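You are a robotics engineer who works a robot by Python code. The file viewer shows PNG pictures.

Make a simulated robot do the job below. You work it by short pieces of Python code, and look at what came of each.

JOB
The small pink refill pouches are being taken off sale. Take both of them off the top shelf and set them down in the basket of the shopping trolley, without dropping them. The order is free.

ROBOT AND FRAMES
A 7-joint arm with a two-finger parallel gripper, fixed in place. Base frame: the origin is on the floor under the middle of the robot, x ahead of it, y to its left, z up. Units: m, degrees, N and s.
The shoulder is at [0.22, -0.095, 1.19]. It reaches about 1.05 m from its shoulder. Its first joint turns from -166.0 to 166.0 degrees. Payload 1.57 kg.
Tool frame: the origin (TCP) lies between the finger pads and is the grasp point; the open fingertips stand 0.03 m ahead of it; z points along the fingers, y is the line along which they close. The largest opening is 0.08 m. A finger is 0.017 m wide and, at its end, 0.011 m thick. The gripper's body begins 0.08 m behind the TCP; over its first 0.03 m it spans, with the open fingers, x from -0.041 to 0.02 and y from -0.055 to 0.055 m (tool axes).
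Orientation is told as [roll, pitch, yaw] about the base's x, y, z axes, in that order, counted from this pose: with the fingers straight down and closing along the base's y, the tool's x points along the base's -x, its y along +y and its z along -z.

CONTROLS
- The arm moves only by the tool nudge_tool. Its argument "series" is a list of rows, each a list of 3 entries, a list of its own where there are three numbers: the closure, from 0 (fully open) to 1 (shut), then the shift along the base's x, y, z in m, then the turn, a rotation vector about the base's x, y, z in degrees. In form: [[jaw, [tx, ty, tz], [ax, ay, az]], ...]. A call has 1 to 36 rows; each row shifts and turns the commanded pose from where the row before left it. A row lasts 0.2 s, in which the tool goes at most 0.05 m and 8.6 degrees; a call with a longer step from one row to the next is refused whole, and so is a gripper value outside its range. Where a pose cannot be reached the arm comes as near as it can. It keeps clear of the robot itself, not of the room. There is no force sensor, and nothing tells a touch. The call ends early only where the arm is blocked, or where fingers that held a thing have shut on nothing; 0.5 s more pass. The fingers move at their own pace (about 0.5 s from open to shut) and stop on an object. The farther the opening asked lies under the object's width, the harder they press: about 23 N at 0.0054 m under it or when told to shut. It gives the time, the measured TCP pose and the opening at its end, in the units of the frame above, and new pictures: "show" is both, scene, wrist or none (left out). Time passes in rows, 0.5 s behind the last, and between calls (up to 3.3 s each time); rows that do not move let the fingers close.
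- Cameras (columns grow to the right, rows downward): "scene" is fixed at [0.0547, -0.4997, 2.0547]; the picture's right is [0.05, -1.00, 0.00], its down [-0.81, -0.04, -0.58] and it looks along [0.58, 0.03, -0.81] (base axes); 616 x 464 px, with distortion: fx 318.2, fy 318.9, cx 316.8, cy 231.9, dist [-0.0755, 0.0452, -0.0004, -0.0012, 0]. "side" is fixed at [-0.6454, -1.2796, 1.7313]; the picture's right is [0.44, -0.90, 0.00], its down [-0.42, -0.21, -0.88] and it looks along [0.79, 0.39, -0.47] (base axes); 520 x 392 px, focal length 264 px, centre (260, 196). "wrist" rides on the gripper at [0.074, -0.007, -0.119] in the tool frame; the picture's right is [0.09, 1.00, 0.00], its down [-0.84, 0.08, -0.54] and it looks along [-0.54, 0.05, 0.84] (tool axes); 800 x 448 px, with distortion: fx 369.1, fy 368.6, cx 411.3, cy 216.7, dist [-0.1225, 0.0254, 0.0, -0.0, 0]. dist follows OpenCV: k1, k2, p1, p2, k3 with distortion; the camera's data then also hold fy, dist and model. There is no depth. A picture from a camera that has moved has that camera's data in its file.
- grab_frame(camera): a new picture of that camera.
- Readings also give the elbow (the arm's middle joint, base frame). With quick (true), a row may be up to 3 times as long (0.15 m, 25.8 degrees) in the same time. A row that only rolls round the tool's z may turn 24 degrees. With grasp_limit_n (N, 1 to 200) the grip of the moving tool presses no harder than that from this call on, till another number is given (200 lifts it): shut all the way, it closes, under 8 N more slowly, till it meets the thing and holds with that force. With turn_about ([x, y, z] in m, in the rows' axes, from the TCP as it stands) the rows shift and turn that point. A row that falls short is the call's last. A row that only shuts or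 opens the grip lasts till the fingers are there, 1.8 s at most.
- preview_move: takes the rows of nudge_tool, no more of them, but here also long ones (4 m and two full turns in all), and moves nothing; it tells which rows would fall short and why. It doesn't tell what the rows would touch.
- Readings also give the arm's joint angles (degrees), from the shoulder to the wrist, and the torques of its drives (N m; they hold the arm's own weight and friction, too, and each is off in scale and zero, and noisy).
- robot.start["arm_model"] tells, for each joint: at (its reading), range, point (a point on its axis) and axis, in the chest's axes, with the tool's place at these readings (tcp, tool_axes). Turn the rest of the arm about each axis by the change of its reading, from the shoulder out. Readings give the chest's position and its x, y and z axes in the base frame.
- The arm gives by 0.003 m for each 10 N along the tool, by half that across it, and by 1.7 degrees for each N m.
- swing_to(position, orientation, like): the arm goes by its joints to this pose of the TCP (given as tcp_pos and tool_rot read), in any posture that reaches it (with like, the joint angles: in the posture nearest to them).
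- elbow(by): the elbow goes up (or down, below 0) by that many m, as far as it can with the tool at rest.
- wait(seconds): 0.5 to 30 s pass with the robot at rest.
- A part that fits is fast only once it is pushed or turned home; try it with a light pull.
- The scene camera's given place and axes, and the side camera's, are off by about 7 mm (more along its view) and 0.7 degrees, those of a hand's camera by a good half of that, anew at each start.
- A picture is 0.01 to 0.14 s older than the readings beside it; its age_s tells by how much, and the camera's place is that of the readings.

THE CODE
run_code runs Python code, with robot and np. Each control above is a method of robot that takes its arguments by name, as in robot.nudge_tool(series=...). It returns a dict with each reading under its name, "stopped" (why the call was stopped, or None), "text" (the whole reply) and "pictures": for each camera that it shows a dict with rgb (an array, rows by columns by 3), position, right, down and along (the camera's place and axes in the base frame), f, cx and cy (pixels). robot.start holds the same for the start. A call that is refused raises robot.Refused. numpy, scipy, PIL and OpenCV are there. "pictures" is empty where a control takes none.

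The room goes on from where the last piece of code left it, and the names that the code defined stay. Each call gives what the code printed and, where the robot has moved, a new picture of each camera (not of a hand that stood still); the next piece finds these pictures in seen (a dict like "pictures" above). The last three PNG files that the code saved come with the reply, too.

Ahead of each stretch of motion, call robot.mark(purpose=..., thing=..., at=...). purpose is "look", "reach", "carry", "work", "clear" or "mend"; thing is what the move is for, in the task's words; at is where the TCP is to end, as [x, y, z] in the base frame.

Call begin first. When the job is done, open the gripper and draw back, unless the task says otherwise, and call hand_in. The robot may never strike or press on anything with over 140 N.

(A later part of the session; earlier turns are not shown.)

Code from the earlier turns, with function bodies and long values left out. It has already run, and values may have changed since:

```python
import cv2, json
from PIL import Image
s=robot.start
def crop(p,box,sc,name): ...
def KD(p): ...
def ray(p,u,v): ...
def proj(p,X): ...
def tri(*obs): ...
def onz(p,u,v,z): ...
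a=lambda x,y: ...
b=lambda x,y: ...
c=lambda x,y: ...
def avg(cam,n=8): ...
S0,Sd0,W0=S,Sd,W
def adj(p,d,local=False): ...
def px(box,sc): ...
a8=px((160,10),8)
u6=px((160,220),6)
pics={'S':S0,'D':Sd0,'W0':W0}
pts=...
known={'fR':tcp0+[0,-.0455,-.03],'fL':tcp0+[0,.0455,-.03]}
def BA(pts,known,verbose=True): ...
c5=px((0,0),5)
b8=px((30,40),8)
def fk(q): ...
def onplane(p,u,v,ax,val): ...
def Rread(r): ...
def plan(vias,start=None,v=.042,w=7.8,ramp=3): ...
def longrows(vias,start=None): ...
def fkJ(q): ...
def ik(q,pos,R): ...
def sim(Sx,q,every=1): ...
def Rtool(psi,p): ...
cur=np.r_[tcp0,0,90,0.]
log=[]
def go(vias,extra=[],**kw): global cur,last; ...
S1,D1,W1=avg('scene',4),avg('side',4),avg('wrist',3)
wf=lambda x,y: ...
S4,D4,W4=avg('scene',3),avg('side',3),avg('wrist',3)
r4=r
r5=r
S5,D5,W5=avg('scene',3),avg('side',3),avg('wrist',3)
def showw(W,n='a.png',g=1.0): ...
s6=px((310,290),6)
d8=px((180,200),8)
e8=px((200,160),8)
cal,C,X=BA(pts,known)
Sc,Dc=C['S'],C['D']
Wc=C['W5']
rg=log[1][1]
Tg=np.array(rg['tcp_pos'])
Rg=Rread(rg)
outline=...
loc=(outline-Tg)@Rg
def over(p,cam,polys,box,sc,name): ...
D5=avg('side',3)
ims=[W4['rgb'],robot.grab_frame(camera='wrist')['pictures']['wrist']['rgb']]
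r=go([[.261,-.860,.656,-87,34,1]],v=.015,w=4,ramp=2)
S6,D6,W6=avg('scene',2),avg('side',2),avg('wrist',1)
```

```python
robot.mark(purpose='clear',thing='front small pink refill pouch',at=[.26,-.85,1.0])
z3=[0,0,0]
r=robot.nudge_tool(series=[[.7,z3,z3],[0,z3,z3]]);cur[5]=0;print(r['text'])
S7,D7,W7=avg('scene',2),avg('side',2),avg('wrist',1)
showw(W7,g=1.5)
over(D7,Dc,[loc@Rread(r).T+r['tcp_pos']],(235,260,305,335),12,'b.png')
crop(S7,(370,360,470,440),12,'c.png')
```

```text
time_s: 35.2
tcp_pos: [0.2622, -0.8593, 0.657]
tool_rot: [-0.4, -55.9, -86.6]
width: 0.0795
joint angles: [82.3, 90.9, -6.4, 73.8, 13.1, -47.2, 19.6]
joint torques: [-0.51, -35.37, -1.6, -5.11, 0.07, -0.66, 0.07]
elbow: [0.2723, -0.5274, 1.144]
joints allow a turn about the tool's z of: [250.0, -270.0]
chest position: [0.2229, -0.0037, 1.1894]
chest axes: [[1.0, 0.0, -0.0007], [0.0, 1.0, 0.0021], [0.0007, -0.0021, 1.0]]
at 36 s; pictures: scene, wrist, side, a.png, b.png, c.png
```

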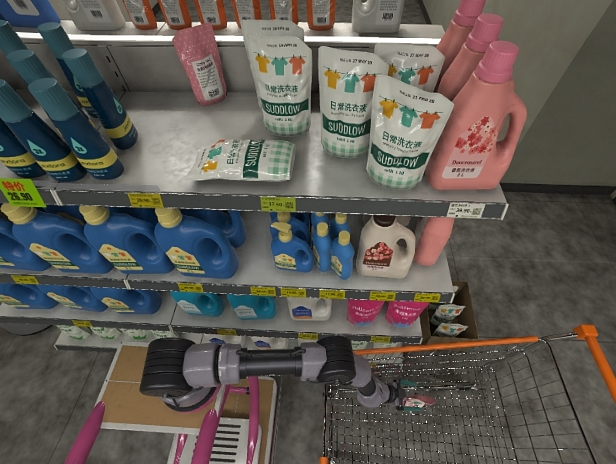

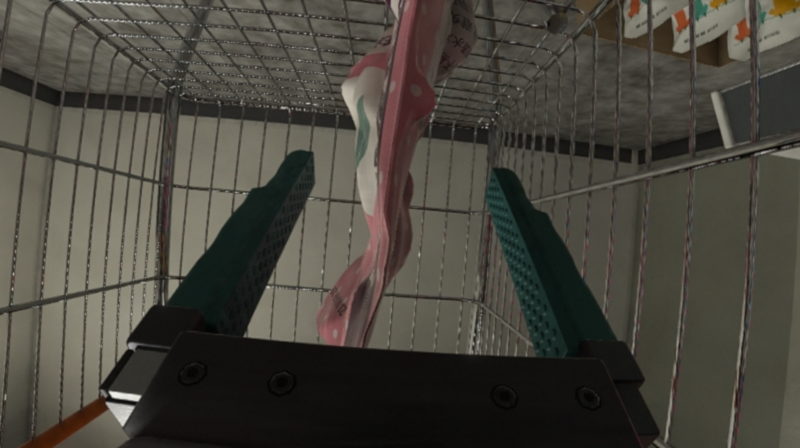

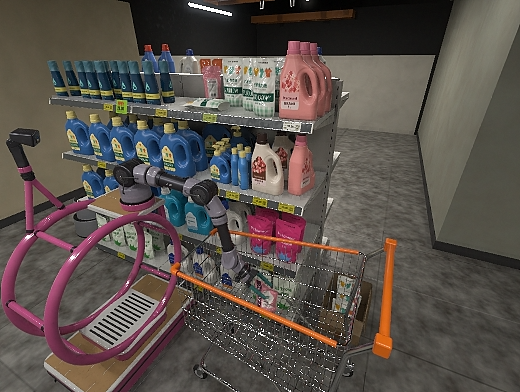

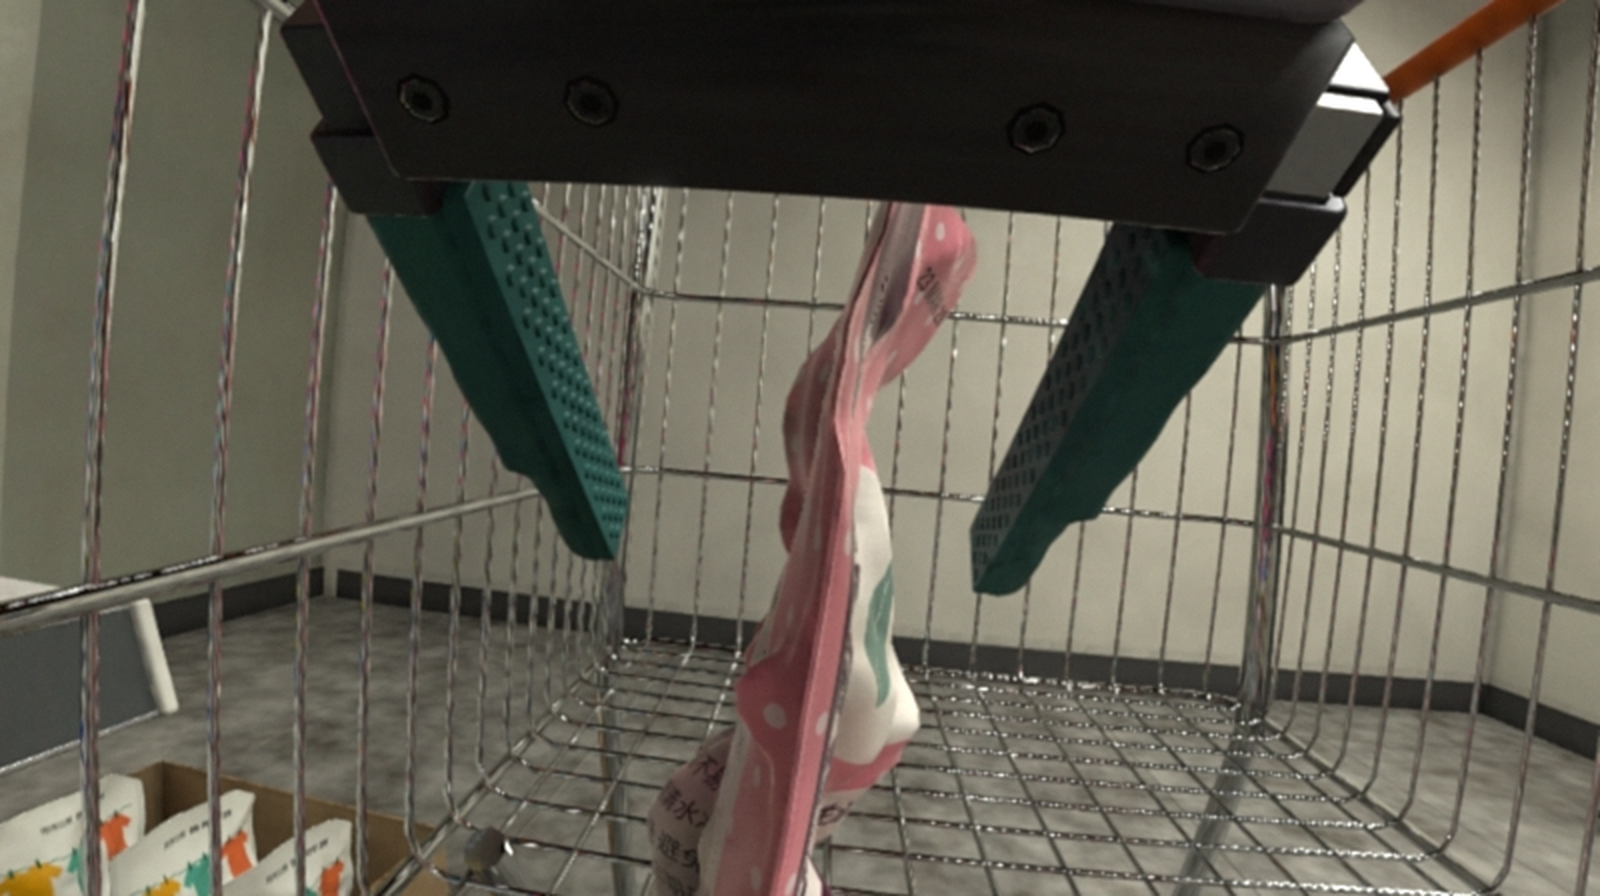

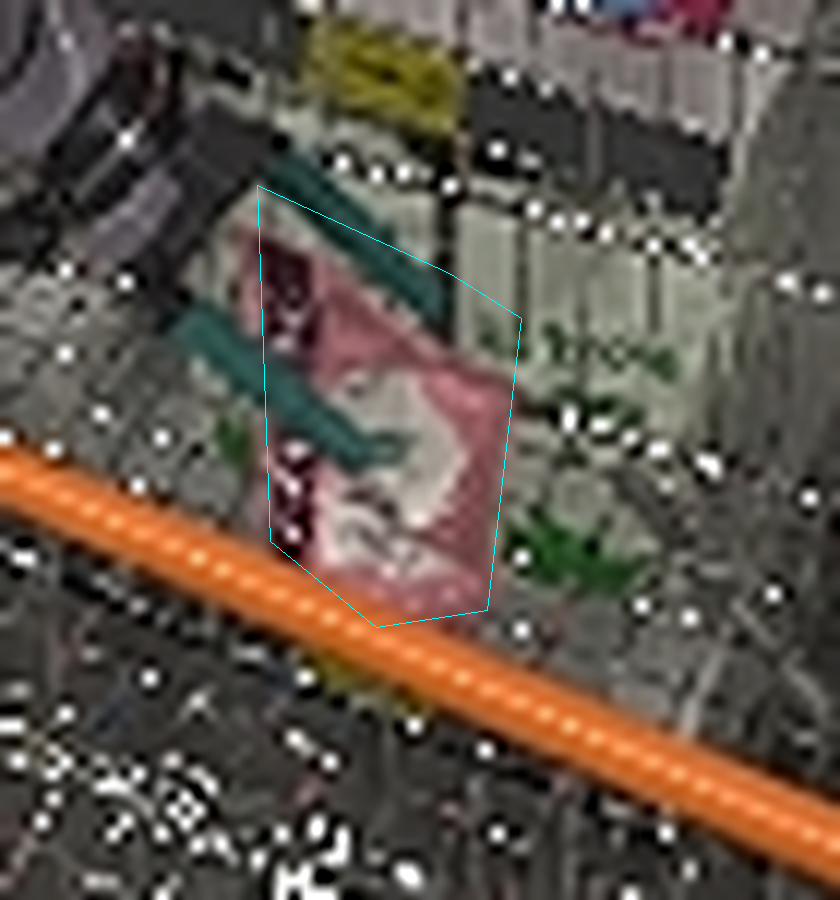

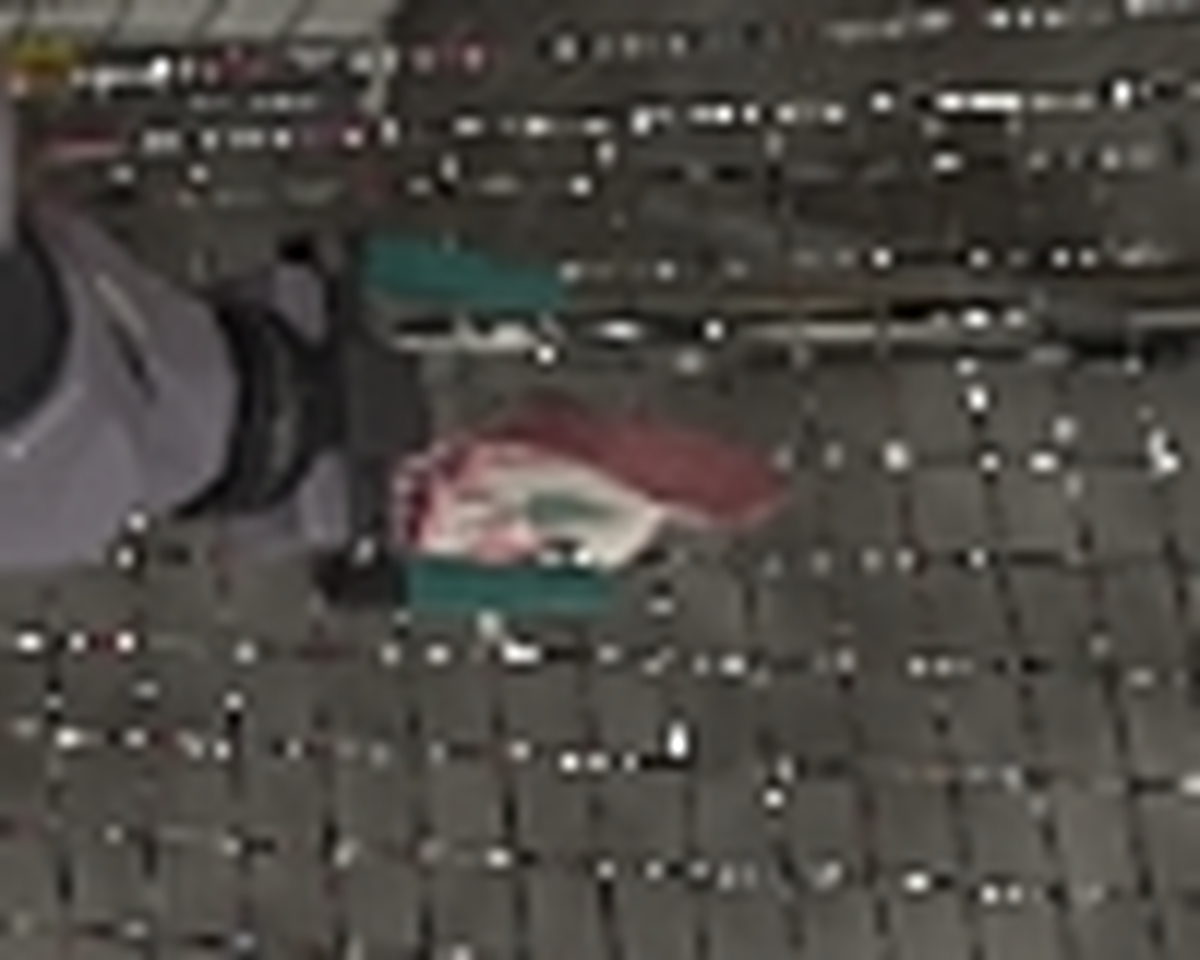

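```python
def circ(cam,c,rad):
    d=c-cam['position'];d/=np.linalg.norm(d);u=np.cross(d,[0,0,1]);u/=np.linalg.norm(u);v=np.cross(d,u)
    t=np.linspace(0,2*np.pi,40)[:,None];return c+rad*(np.cos(t)*u+np.sin(t)*v)
tiles=[]
for p,cam,rr in ((S0,Sc,s),(S1,Sc,log[0][1]),(S4,Sc,r4),(S5,Sc,r5),(D4,Dc,r4),(Sd0,Dc,s)):
    wc=np.array(rr['tcp_pos'])-.225*Rread(rr)[:,2];uv=proj(cam,wc)[0].astype(int)
    h=int(np.ptp(proj(cam,circ(cam,wc,.09))[:,0])/2)
    ax=fkJ(rr['joint angles'])[3]
    over(p,cam,[circ(cam,wc,x) for x in (.002,.05,.06)]+[np.array([wc,wc-.08*ax[5]])],(uv[0]-h,uv[1]-h,uv[0]+h,uv[1]+h),10,'t.png')
    tiles.append(np.array(Image.open('t.png').resize((450,450),Image.LANCZOS)))
Image.fromarray(np.vstack([np.hstack(tiles[:3]),np.hstack(tiles[3:])])).save('a.png')
print('b1',tri((Sc,*c5(212,420)),(Dc,*b8(930,170))))
for n,uv in {'b1':c5(212,420),'b1R':c5(285,405),'b2':c5(372,265),'b2R':c5(436,255),'b2L':c5(311,278)}.items(): print(n,onz(Sc,*uv,1.704))
print('wall',onz(Sc,*a8(600,655),1.447),[onplane(Sc,*a8(600,y),0,1.085) for y in (290,255)])
def ring(c,rad,ry=None):
    t=np.linspace(0,2*np.pi,40);return np.c_[c[0]+rad*np.cos(t),c[1]+(ry or rad)*np.sin(t),np.full(40,c[2])]
over(S4,Sc,[ring((.81,.13,1.704),.027),ring((.81,.13,1.63),.03),ring((.81,.13,1.448),.035,.055),ring((.67,.127,1.448),.035,.055)],(0,10,250,200),6,'b.png')
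v3=[[.258,-.835,.73,-87,34,0],[.262,-.86,1.0,-86,32,0],[.31,-.86,1.33,-83,28,0],[.50,-.60,1.58,-60,20,0],[.70,-.27,1.64,-28,16,0],[.83,-.09,1.63,-12,15,0],[.925,-.035,1.615,-10,15,0]]
rows,Sx=plan(v3,v=.047);print(len(rows));q=sim(Sx,r['joint angles'],3)
g3=[[1.026,-.066,1.60,-26,15,0],[1.01,-.066,1.63,-22,15,0]]
r2,S2_=plan(g3,start=Sx[-1]);q=sim(S2_,q,1);print(fkJ(q)[3][5])
print(robot.preview_move(series=longrows(v3+g3))['text'])
```

```text
b1 (array([0.669 , 0.1285, 1.7047]), [0.0011, 0.0011])
b1 [0.6711 0.1291 1.704 ]
b1R [0.6848 0.1048 1.704 ]
b2 [0.8122 0.1319 1.704 ]
b2R [0.8238 0.1061 1.704 ]
b2L [0.7977 0.1541 1.704 ]
wall [ 1.0844 -0.151   1.447 ] [array([ 1.085, -0.184,  1.602]), array([ 1.085, -0.187,  1.615])]
42
0 [  0.26  -0.86   0.66 -87.    34.  ] [ 83.  92.  -6.  72.  12. -46.  20.] e0.000 elb [ 0.27 -0.52  1.14] wr [ 0.251 -0.674  0.782]
3 [  0.26  -0.84   0.74 -87.    33.99] [ 82.  79.  -6.  89.  13. -51.  21.] e0.000 elb [ 0.27 -0.52  1.23] wr [ 0.248 -0.649  0.869]
6 [  0.26  -0.85   0.88 -86.61  33.17] [ 82.  63.  -7.  98.   8. -44.  20.] e0.000 elb [ 0.27 -0.5   1.35] wr [ 0.248 -0.662  1.003]
9 [  0.26  -0.86   1.02 -85.91  31.85] [ 82.  48.  -7. 102.   2. -34.  19.] e0.000 elb [ 0.26 -0.44  1.45] wr [ 0.249 -0.669  1.135]
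12 [  0.28  -0.86   1.15 -85.08  30.47] [ 82.  35.  -6. 102.  -5. -20.  17.] e0.000 elb [ 0.26 -0.38  1.52] wr [ 0.258 -0.667  1.268]
15 [  0.3   -0.86   1.29 -83.69  28.72] [ 83.  26.  -1.  96. -13.  -4.  15.] e0.000 elb [ 0.24 -0.32  1.57] wr [ 0.278 -0.664  1.397]
18 [  0.34  -0.83   1.41 -79.58  26.05] [ 88.  17.  10.  91. -16.   9.   9.] e0.000 elb [ 0.23 -0.26  1.59] wr [ 0.308 -0.632  1.511]
21 [  0.41  -0.74   1.5  -72.29  23.31] [98.  6. 26. 95. -8. 15. -2.] e0.000 elb [ 0.23 -0.18  1.62] wr [ 0.343 -0.548  1.589]
24 [  0.47  -0.64   1.56 -63.74  20.84] [102.  -5.  33.  98.  16.  21. -25.] e0.000 elb [ 0.24 -0.09  1.63] wr [ 0.379 -0.454  1.643]
27 [  0.54  -0.53   1.6  -53.45  18.86] [ 93. -15.  30. 101.  27.  27. -35.] e0.000 elb [ 0.24 -0.02  1.62] wr [ 0.417 -0.36   1.674]
30 [  0.61  -0.41   1.63 -41.94  17.35] [ 85. -22.  30. 102.  31.  32. -37.] e0.000 elb [0.23 0.03 1.61] wr [ 0.452 -0.271  1.694]
33 [  0.68  -0.3    1.64 -30.54  16.21] [ 80. -25.  37. 100.  33.  33. -36.] e0.000 elb [0.22 0.06 1.6 ] wr [ 0.496 -0.187  1.702]
36 [  0.76  -0.18   1.64 -19.33  15.38] [ 79. -25.  49.  97.  34.  31. -32.] e0.000 elb [0.22 0.07 1.6 ] wr [ 0.551 -0.109  1.697]
39 [  0.85  -0.08   1.63 -11.45  15.  ] [ 94. -24.  74.  88.  33.  28. -24.] e0.000 elb [0.27 0.07 1.59] wr [ 0.632 -0.035  1.686]
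42 [  0.93  -0.04   1.62 -10.    15.  ] [115. -30.  93.  76.  35.  30. -21.] e0.000 elb [0.35 0.09 1.57] wr [0.711 0.003 1.673]
0 [  0.93  -0.04   1.62 -10.    15.  ] [115. -30.  93.  76.  35.  30. -21.] e0.000 elb [0.35 0.09 1.57] wr [0.711 0.003 1.673]
1 [  0.94  -0.04   1.61 -11.94  15.  ] [118. -32.  93.  74.  35.  32. -19.] e0.000 elb [0.36 0.09 1.56] wr [0.724 0.007 1.671]
2 [  0.96  -0.04   1.61 -15.71  15.  ] [123. -37.  92.  70.  35.  35. -14.] e0.000 elb [0.4  0.11 1.54] wr [0.749 0.015 1.667]
3 [  0.99  -0.05   1.6  -21.09  15.  ] [130. -44.  90.  61.  34.  41.  -8.] e0.000 elb [0.45 0.11 1.5 ] wr [0.789 0.024 1.661]
4 [  1.02  -0.07   1.6  -25.87  15.  ] [139. -50.  88.  50.  32.  49.  -1.] e0.000 elb [0.5  0.09 1.47] wr [0.829 0.029 1.658]
5 [  1.02  -0.07   1.62 -23.47  15.  ] [139. -47.  90.  49.  33.  49.  -4.] e0.000 elb [0.49 0.09 1.49] wr [0.817 0.021 1.678]
6 [  1.01  -0.07   1.63 -22.    15.  ] [139. -46.  91.  50.  33.  49.  -6.] e0.000 elb [0.48 0.08 1.49] wr [0.808 0.015 1.688]
[ 0.79240869  0.60857664 -0.0415088 ]
every row is in reach
at 36 s; pictures: scene, wrist, side, t.png, a.png, b.png
```

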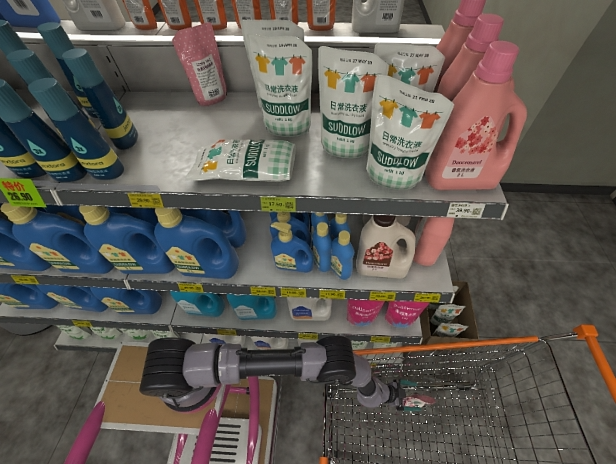

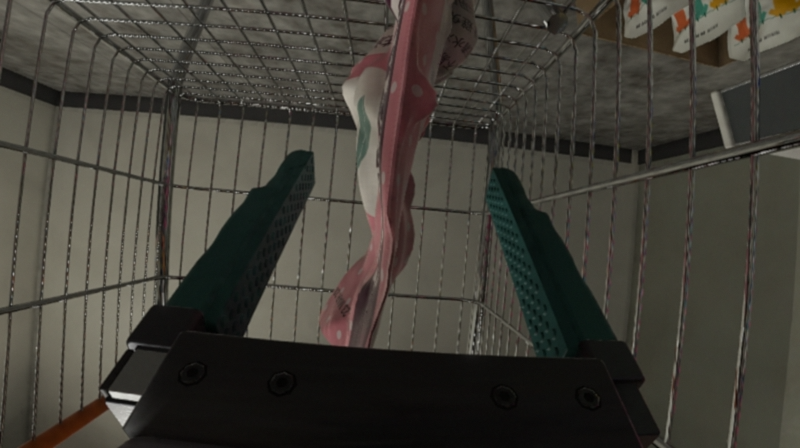

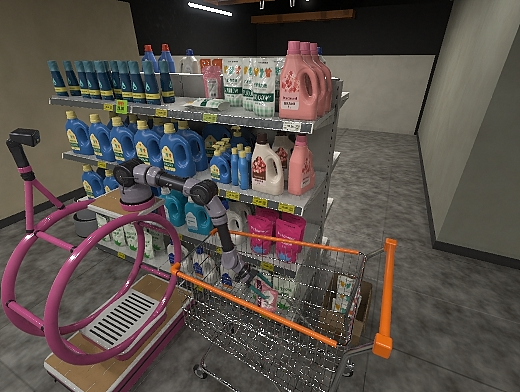

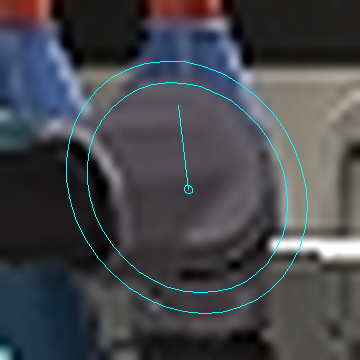

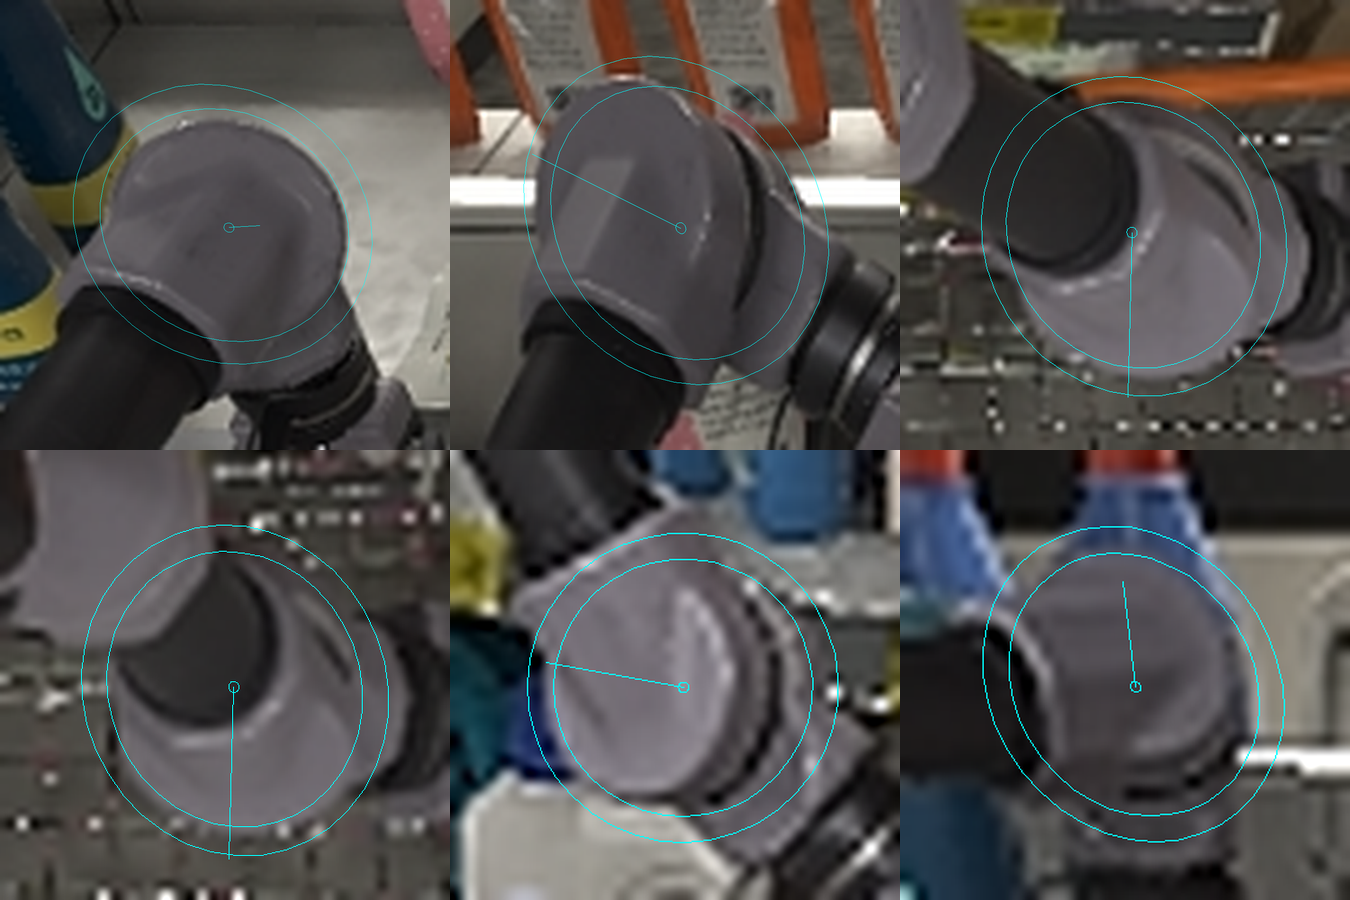

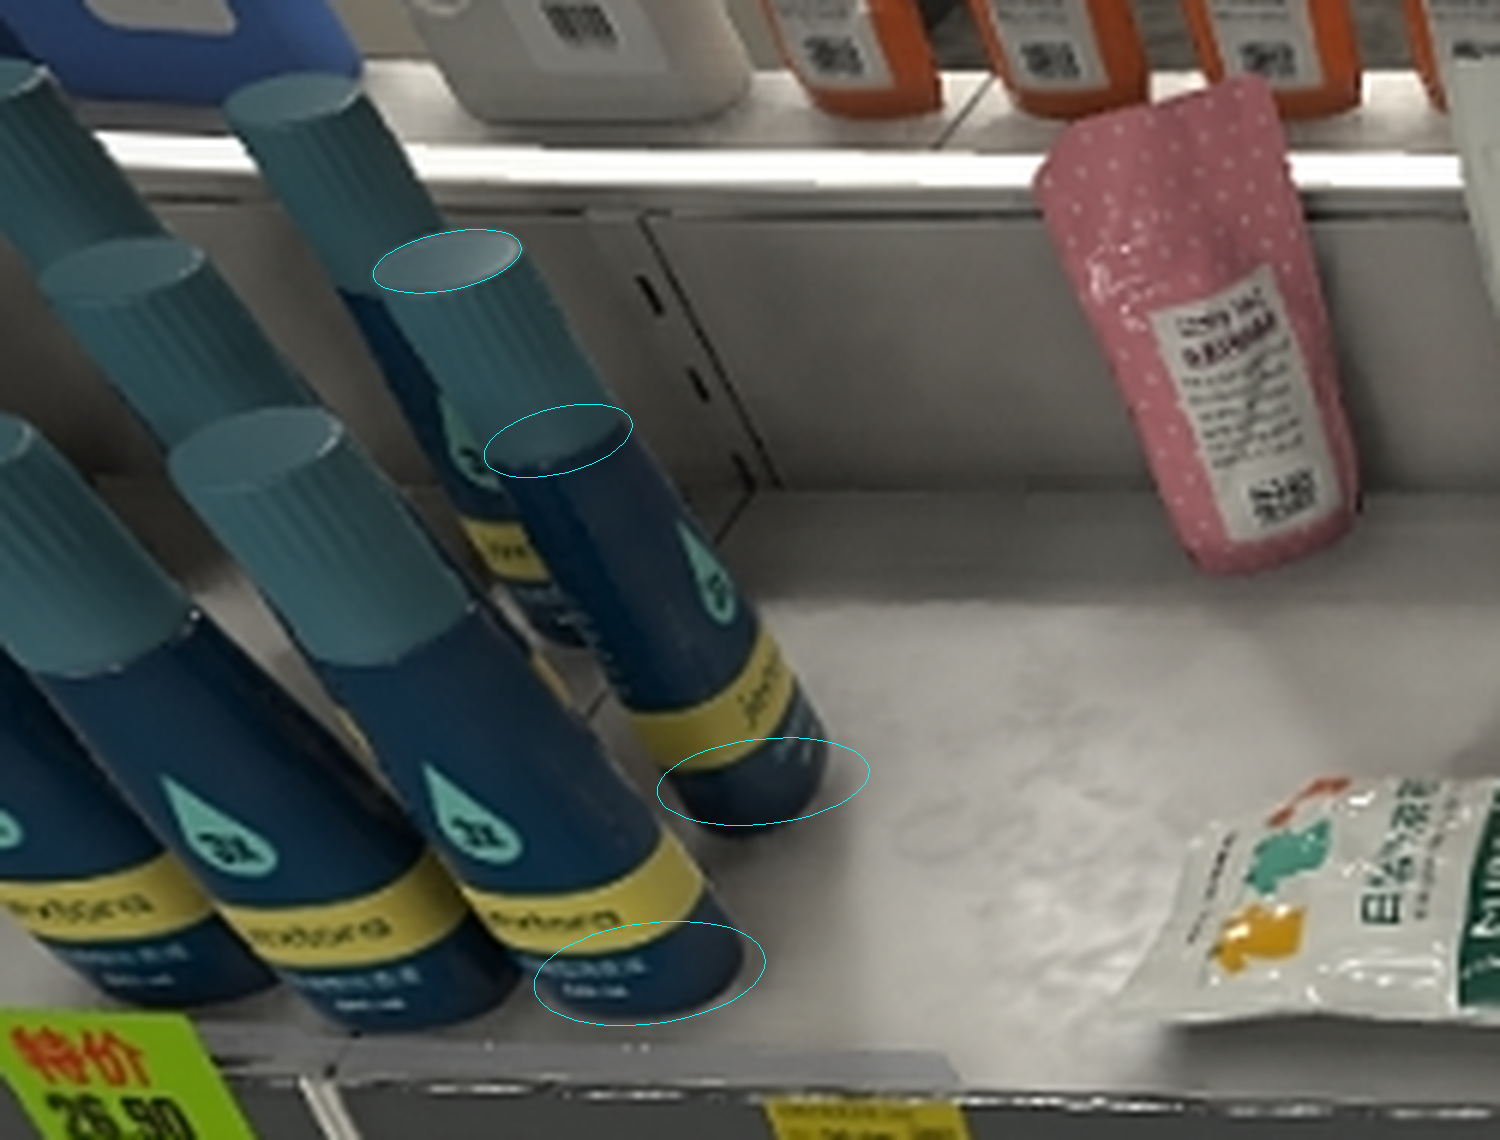

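```python
v3a=[[.256,-.835,.73,-87,34,0],[.262,-.86,1.0,-86,32,0]]
v3b=[[.33,-.89,1.33,-83,28,0],[.48,-.76,1.63,-75,22,0],[.69,-.48,1.775,-55,19,0],[.84,-.19,1.745,-23,17,0],[.925,-.04,1.62,-10,15,0]]
rows,Sx=plan(v3a,v=.047);print(len(rows));q=sim(Sx,r['joint angles'],30)
rows,Sx=plan(v3b,start=Sx[-1],v=.047);print(len(rows));q=sim(Sx,q,3)
r2,S2_=plan(g3,start=Sx[-1]);q=sim(S2_,q,1);print(fkJ(q)[3][5])
print(robot.preview_move(series=longrows(v3a+v3b+g3))['text'])
```

```text
10
0 [  0.26  -0.86   0.66 -87.    34.  ] [ 83.  92.  -6.  72.  12. -46.  20.] e0.000 elb [ 0.27 -0.52  1.14] wr [ 0.251 -0.674  0.782]
10 [  0.26  -0.86   1.   -86.    32.  ] [ 82.  50.  -7. 102.   2. -35.  19.] e0.000 elb [ 0.27 -0.45  1.44] wr [ 0.249 -0.67   1.119]
37
0 [  0.26  -0.86   1.   -86.    32.  ] [ 82.  50.  -7. 102.   2. -35.  19.] e0.000 elb [ 0.27 -0.45  1.44] wr [ 0.249 -0.67   1.119]
3 [  0.27  -0.88   1.09 -85.59  31.1 ] [ 81.  43.  -7.  99.  -2. -24.  18.] e0.000 elb [ 0.26 -0.41  1.48] wr [ 0.259 -0.686  1.207]
6 [  0.3   -0.89   1.23 -84.32  29.46] [81. 33. -4. 94. -9. -8. 15.] e0.000 elb [ 0.26 -0.36  1.53] wr [ 0.282 -0.694  1.338]
9 [  0.34  -0.89   1.36 -82.52  27.47] [ 81.  26.   0.  84. -14.   8.  11.] e0.000 elb [ 0.25 -0.32  1.56] wr [ 0.314 -0.69   1.466]
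12 [  0.39  -0.85   1.49 -80.07  25.06] [ 77.  20.   1.  77. -18.  22.   7.] e0.000 elb [ 0.26 -0.27  1.59] wr [ 0.356 -0.65   1.583]
15 [  0.45  -0.79   1.6  -76.68  22.72] [ 70.  14.   1.  70. -23.  34.   7.] e0.000 elb [ 0.27 -0.23  1.6 ] wr [ 0.405 -0.586  1.683]
18 [  0.53  -0.71   1.68 -71.49  21.09] [ 62.  11.   3.  62. -31.  46.   7.] e0.000 elb [ 0.28 -0.2   1.61] wr [ 0.462 -0.507  1.761]
21 [  0.61  -0.61   1.74 -64.76  20.05] [ 52.   9.   6.  55. -39.  58.   6.] e0.000 elb [ 0.29 -0.18  1.61] wr [ 0.515 -0.415  1.82 ]
24 [  0.68  -0.49   1.77 -56.16  19.12] [ 41.   8.  10.  51. -48.  65.   8.] e0.000 elb [ 0.3  -0.15  1.62] wr [ 0.563 -0.317  1.848]
27 [  0.75  -0.37   1.77 -43.63  18.25] [ 33.   5.  16.  56. -50.  62.  12.] e0.000 elb [ 0.29 -0.13  1.62] wr [ 0.595 -0.224  1.841]
30 [  0.81  -0.25   1.76 -28.92  17.46] [ 26.   5.  22.  60. -48.  57.  14.] e0.000 elb [ 0.29 -0.11  1.62] wr [ 0.623 -0.142  1.823]
33 [  0.87  -0.13   1.71 -17.4   16.33] [ 18.   8.  27.  64. -53.  50.  23.] e0.000 elb [ 0.32 -0.11  1.62] wr [ 0.667 -0.065  1.778]
36 [  0.92  -0.05   1.63 -10.69  15.15] [ 12.  11.  27.  75. -64.  38.  42.] e0.000 elb [ 0.34 -0.1   1.61] wr [ 0.706 -0.009  1.69 ]
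37 [  0.92  -0.04   1.62 -10.    15.  ] [ 10.  11.  26.  76. -66.  36.  45.] e0.000 elb [ 0.34 -0.1   1.61] wr [ 0.711 -0.002  1.678]
0 [  0.92  -0.04   1.62 -10.    15.  ] [ 10.  11.  26.  76. -66.  36.  45.] e0.000 elb [ 0.34 -0.1   1.61] wr [ 0.711 -0.002  1.678]
1 [  0.94  -0.04   1.62 -11.92  15.  ] [  9.  13.  25.  74. -70.  39.  47.] e0.000 elb [ 0.36 -0.1   1.61] wr [0.723 0.002 1.675]
2 [  0.96  -0.05   1.61 -15.67  15.  ] [  5.  17.  23.  69. -75.  44.  49.] e0.000 elb [ 0.38 -0.09  1.6 ] wr [0.749 0.011 1.67 ]
3 [  0.99  -0.06   1.6  -21.05  15.  ] [  1.  23.  21.  61. -81.  51.  49.] e0.000 elb [ 0.43 -0.08  1.58] wr [0.789 0.022 1.663]
4 [  1.03  -0.07   1.6  -25.88  15.  ] [ -2.  30.  19.  50. -84.  58.  45.] e0.000 elb [ 0.47 -0.07  1.55] wr [0.829 0.029 1.658]
5 [  1.02  -0.07   1.62 -23.46  15.  ] [ -1.  29.  21.  49. -81.  57.  42.] e0.000 elb [ 0.46 -0.08  1.55] wr [0.817 0.02  1.678]
6 [  1.01  -0.07   1.63 -22.    15.  ] [  1.  28.  22.  50. -79.  56.  40.] e0.000 elb [ 0.46 -0.08  1.56] wr [0.808 0.015 1.688]
[ 0.56375547  0.48904036 -0.66559724]
every row is in reach
at 36 s; pictures: scene, wrist, side
```

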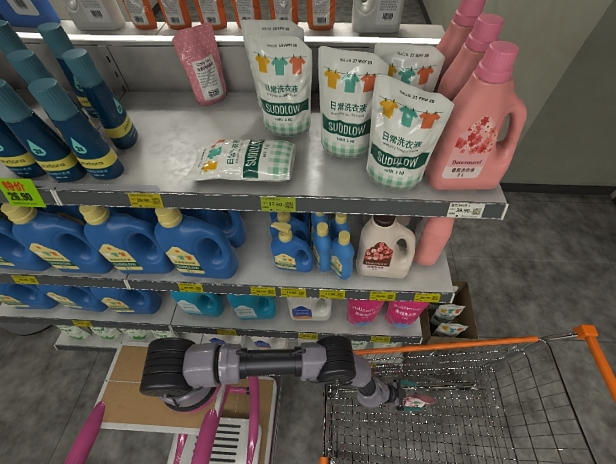

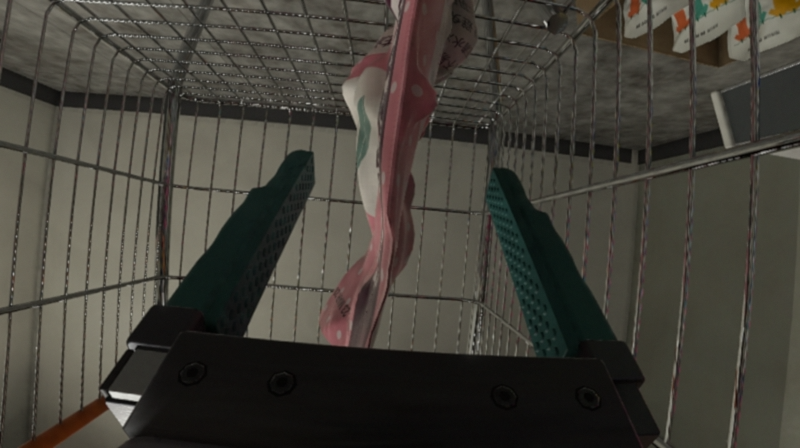

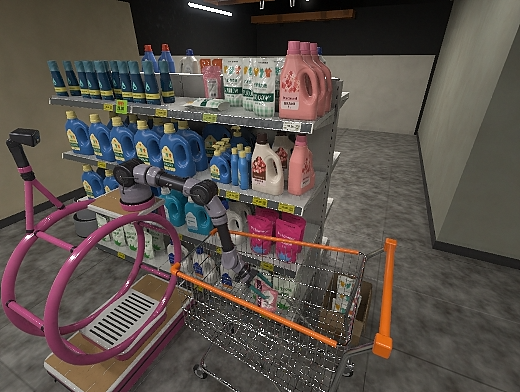

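```python
from scipy.spatial import cKDTree
def pouchpts(A,B,top=1.728,th=.042):
    A,B=np.array(A),np.array(B);n=np.array([-(B-A)[1],(B-A)[0]]);n/=np.linalg.norm(n);o=[]
    for t in np.linspace(0,1,25):
        for z in np.linspace(1.448,top,40):
            h=th*np.sqrt(max(0,1-(2*t-1)**2))*min(1,(top-z)/.14)
            for sg in(-1,1):o.append([*(A+t*(B-A)+sg*h*n),z])
    return np.array(o)
def boxpts(x,y,z,d=.008):
    g=[np.linspace(a,b,max(2,int((b-a)/d))) for a,b in(x,y,z)];return np.stack(np.meshgrid(*g),-1).reshape(-1,3)
def bott(c): return np.vstack([ring((*c,z),np.interp(z,[1.448,1.52,1.63,1.705],[.05,.05,.031,.028])) for z in np.linspace(1.448,1.705,40)])
OB={'right':pouchpts((.69,-.585),(.63,-.735)),'behind':pouchpts((.81,-.46),(.785,-.62)),'mid':pouchpts((.865,-.283),(.84,-.445)),'mid2':pouchpts((.96,-.25),(.95,-.41)),
'pinkbottle':np.vstack([boxpts((.62,.73),(-.92,-.73),(1.448,1.70)),boxpts((.64,.71),(-.845,-.77),(1.7,1.795))]),'shelf':boxpts((.578,1.09),(-.95,.4),(1.40,1.45),.012),'shelf2':boxpts((.55,.62),(-.95,.4),(.98,1.38),.02),
'b1':bott((.67,.128)),'b2':bott((.812,.131)),'lying':boxpts((.65,.81),(-.40,-.10),(1.45,1.53)),'wall':boxpts((1.084,1.12),(-.4,.2),(1.45,1.617),.005),
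'rim':boxpts((0,.37),(-.52,-.505),(.49,.865),.006),'nearwall':boxpts((-.03,-.01),(-1.2,-.52),(.49,.9)),'farwall':boxpts((.37,.39),(-1.2,-.52),(.49,.9)),'p1':boxpts((.215,.30),(-.94,-.81),(.49,.72))}
TR={k:cKDTree(v) for k,v in OB.items()}
def toolpts(jaw,held=None):
    h=.04*(1-jaw)
    L=[boxpts((-.0085,.0085),(h,h+.011),(-.08,.03)),boxpts((-.0085,.0085),(-h-.011,-h),(-.08,.03)),boxpts((-.0085,.0085),(h,h+.016),(-.08,0)),boxpts((-.0085,.0085),(-h-.016,-h),(-.08,0)),boxpts((-.045,.025),(-.057,.057),(-.13,-.08),.012),boxpts((.05,.095),(-.03,.02),(-.145,-.10),.012)]
    if held is not None:L.append(held)
    return np.vstack(L)
def clear(Sx,q,held=None):
    best={};D=np.vstack([np.linspace(A,B,3,endpoint=False) for A,B in zip(Sx[:-1],Sx[1:])]+[Sx[-1:]])
    for i,x in enumerate(D):
        R=Rtool(*x[3:5]);q,e,ps=ik(q,x[:3],R)
        parts={'tool':(toolpts(x[5],held)@R.T+x[:3],0),'wrist':(ps[5:6],.053),'flange':(np.linspace(ps[5],x[:3]-.13*R[:,2],6),.042),'fore':(np.linspace(ps[4],ps[5],15),.04),'elbow':(np.linspace(ps[3],ps[4],5),.075)}
        for k,T in TR.items():
            for n,(Xp,rad) in parts.items():
                d=T.query(Xp,distance_upper_bound=.08+rad)[0].min()-rad
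                if d<best.get(k,(9,))[0]:best[k]=(round(float(d),3),n,round(i/3,1))
    print(best);return q
v3a=[[.256,-.835,.73,-87,34,0],[.266,-.87,1.07,-86,31,0]]
v3b=[[.33,-.89,1.36,-83,28,0],[.46,-.76,1.65,-78,22,0],[.67,-.49,1.795,-60,19,0],[.83,-.19,1.765,-25,17,0],[.925,-.04,1.62,-10,15,0]]
rows,Sx=plan(v3a,v=.047);print(len(rows));q=clear(Sx,r['joint angles'])
rows,Sx=plan(v3b,start=Sx[-1],v=.047);print(len(rows));sim(Sx,q,3);q=clear(Sx,q)
r2,S2_=plan(g3,start=Sx[-1]);q=clear(S2_,q)
print(robot.preview_move(series=longrows(v3a+v3b+g3))['text'])
```

```text
11
{'farwall': (0.053, 'tool', 0.0), 'p1': (0.001, 'tool', 2.0), 'rim': (0.076, 'wrist', 3.0)}
37
0 [  0.27  -0.87   1.07 -86.    31.  ] [ 82.  44.  -7. 101.  -1. -28.  18.] e0.000 elb [ 0.26 -0.42  1.48] wr [ 0.253 -0.678  1.186]
3 [  0.28  -0.88   1.16 -85.24  30.31] [ 82.  37.  -6.  97.  -6. -17.  16.] e0.000 elb [ 0.26 -0.39  1.51] wr [ 0.264 -0.689  1.273]
6 [  0.31  -0.89   1.29 -83.83  28.89] [ 83.  29.  -1.  90. -13.   0.  13.] e0.000 elb [ 0.25 -0.34  1.55] wr [ 0.29  -0.694  1.402]
9 [  0.35  -0.88   1.42 -82.21  26.94] [ 82.  24.   3.  79. -17.  17.   8.] e0.000 elb [ 0.25 -0.31  1.57] wr [ 0.323 -0.683  1.526]
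12 [  0.4   -0.83   1.54 -80.6   24.42] [ 76.  18.   2.  71. -21.  30.   7.] e0.000 elb [ 0.26 -0.26  1.59] wr [ 0.364 -0.632  1.636]
15 [  0.46  -0.76   1.65 -78.19  22.1 ] [ 68.  13.   1.  64. -29.  42.   7.] e0.000 elb [ 0.27 -0.22  1.61] wr [ 0.413 -0.56   1.73 ]
18 [  0.53  -0.68   1.72 -73.54  20.72] [ 59.  11.   3.  56. -38.  55.   7.] e0.000 elb [ 0.28 -0.2   1.61] wr [ 0.471 -0.476  1.801]
21 [  0.61  -0.58   1.78 -66.92  19.75] [ 48.  10.   6.  47. -47.  67.   6.] e0.000 elb [ 0.3  -0.18  1.61] wr [ 0.525 -0.385  1.853]
24 [  0.68  -0.47   1.79 -57.98  18.82] [ 36.   9.  10.  46. -56.  72.   9.] e0.000 elb [ 0.31 -0.15  1.61] wr [ 0.571 -0.287  1.867]
27 [  0.75  -0.35   1.79 -44.17  18.07] [ 29.   6.  16.  52. -55.  68.  12.] e0.000 elb [ 0.3  -0.12  1.62] wr [ 0.595 -0.198  1.858]
30 [  0.81  -0.23   1.77 -28.97  17.3 ] [ 22.   6.  22.  56. -53.  62.  14.] e0.000 elb [ 0.3  -0.11  1.62] wr [ 0.622 -0.121  1.839]
33 [  0.87  -0.12   1.72 -17.5   16.19] [ 16.   9.  26.  62. -55.  52.  23.] e0.000 elb [ 0.32 -0.1   1.62] wr [ 0.668 -0.053  1.783]
36 [  0.92  -0.05   1.63 -10.72  15.14] [ 11.  11.  26.  74. -64.  38.  42.] e0.000 elb [ 0.34 -0.1   1.61] wr [ 0.706 -0.008  1.691]
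37 [  0.92  -0.04   1.62 -10.    15.  ] [ 10.  11.  26.  76. -66.  36.  45.] e0.000 elb [ 0.34 -0.1   1.61] wr [ 0.711 -0.002  1.678]
{'pinkbottle': (0.049, 'tool', 17.7), 'right': (0.037, 'tool', 20.3), 'behind': (0.078, 'tool', 24.7), 'mid': (0.052, 'tool', 30.7), 'b1': (0.054, 'wrist', 37.0), 'lying': (0.057, 'tool', 37.0), 'b2': (0.06, 'tool', 37.0)}
{'b1': (0.054, 'wrist', 0.0), 'b2': (0.021, 'wrist', 4.0), 'lying': (0.044, 'elbow', 4.0), 'wall': (0.009, 'tool', 4.0), 'shelf': (0.062, 'elbow', 4.0)}
every row is in reach
at 36 s; pictures: scene, wrist, side
```

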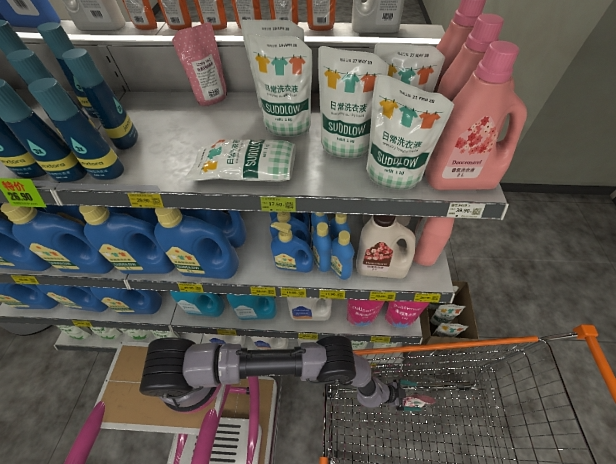

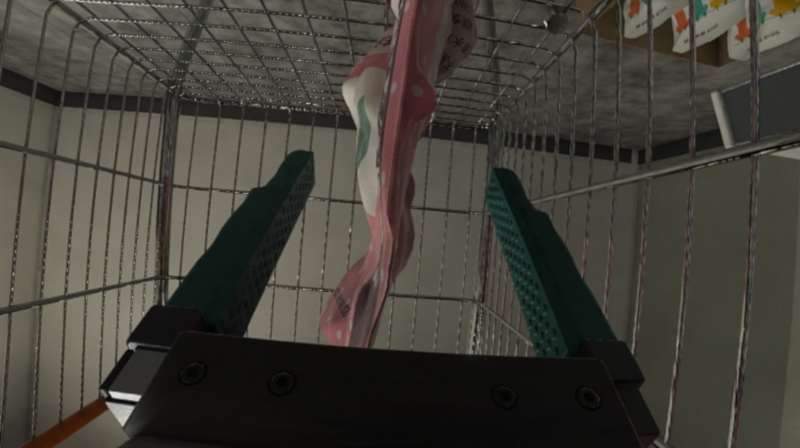

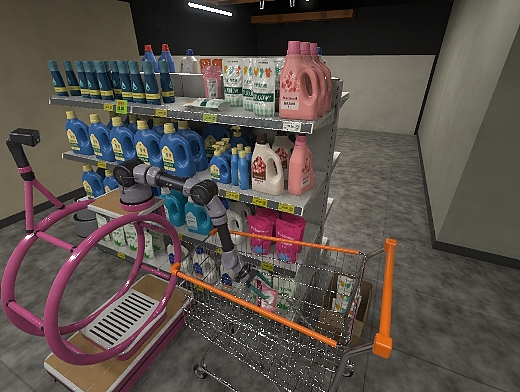

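```python
v3a=[[.256,-.83,.73,-87,34,0],[.27,-.875,1.12,-86,31,0]]
robot.mark(purpose='clear',thing='front small pink refill pouch',at=v3a[-1][:3])
r=go(v3a,v=.047)
rows,Sx=plan(v3b,v=.048);q=clear(Sx,r['joint angles']);print(len(rows),q.round())
assert len(rows)<=36 and q[1]>5
robot.mark(purpose='reach',thing='back small pink refill pouch',at=[1.026,-.066,1.60])
r=go(v3b,v=.048);r8=r
S8,D8,W8=avg('scene',3),avg('side',3),avg('wrist',3)
showw(W8,g=1.1)
crop(S8,(30,0,270,200),6,'b.png')
```

```text
13 rows; time_s: 39.8
tcp_pos: [0.2703, -0.8758, 1.1203]
tool_rot: [0.0, -59.0, -86.0]
width: 0.0795
joint angles: [81.5, 39.0, -6.8, 100.2, -3.5, -21.3, 17.1]
joint torques: [0.06, -29.91, -1.32, -8.73, 0.08, -0.81, 0.11]
elbow: [0.2583, -0.3972, 1.5007]
joints allow a turn about the tool's z of: [280.0, -340.0]
chest position: [0.2229, -0.0034, 1.1894]
chest axes: [[1.0, 0.0, -0.0007], [0.0, 1.0, 0.0019], [0.0007, -0.0019, 1.0]]
err [ 0.0003 -0.0008  0.0003] [0. 0. 0.]
{'pinkbottle': (0.05, 'tool', 16.0), 'right': (0.037, 'tool', 18.7), 'behind': (0.077, 'tool', 23.0), 'mid': (0.052, 'tool', 29.0), 'b1': (0.054, 'wrist', 35.0), 'lying': (0.057, 'tool', 35.0), 'b2': (0.06, 'tool', 35.0)}
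35 [ 10.  11.  26.  76. -66.  36.  45.]
35 rows; time_s: 47.9
tcp_pos: [0.9241, -0.0395, 1.6213]
tool_rot: [0.0, -74.8, -10.2]
width: 0.0795
joint angles: [8.0, 11.0, 23.6, 75.2, -64.7, 36.8, 43.8]
joint torques: [0.31, -19.2, 1.21, -11.05, -0.37, -0.7, 0.05]
elbow: [0.34, -0.0935, 1.6095]
joints allow a turn about the tool's z of: [130.0, -220.0]
chest position: [0.2209, -0.0, 1.1889]
chest axes: [[1.0, 0.0, -0.0009], [0.0, 1.0, 0.0005], [0.0009, -0.0005, 1.0]]
err [-0.0009  0.0005  0.0013] [ 0.04  0.2  -0.2 ]
at 48 s; pictures: scene, wrist, side, a.png, b.png
```

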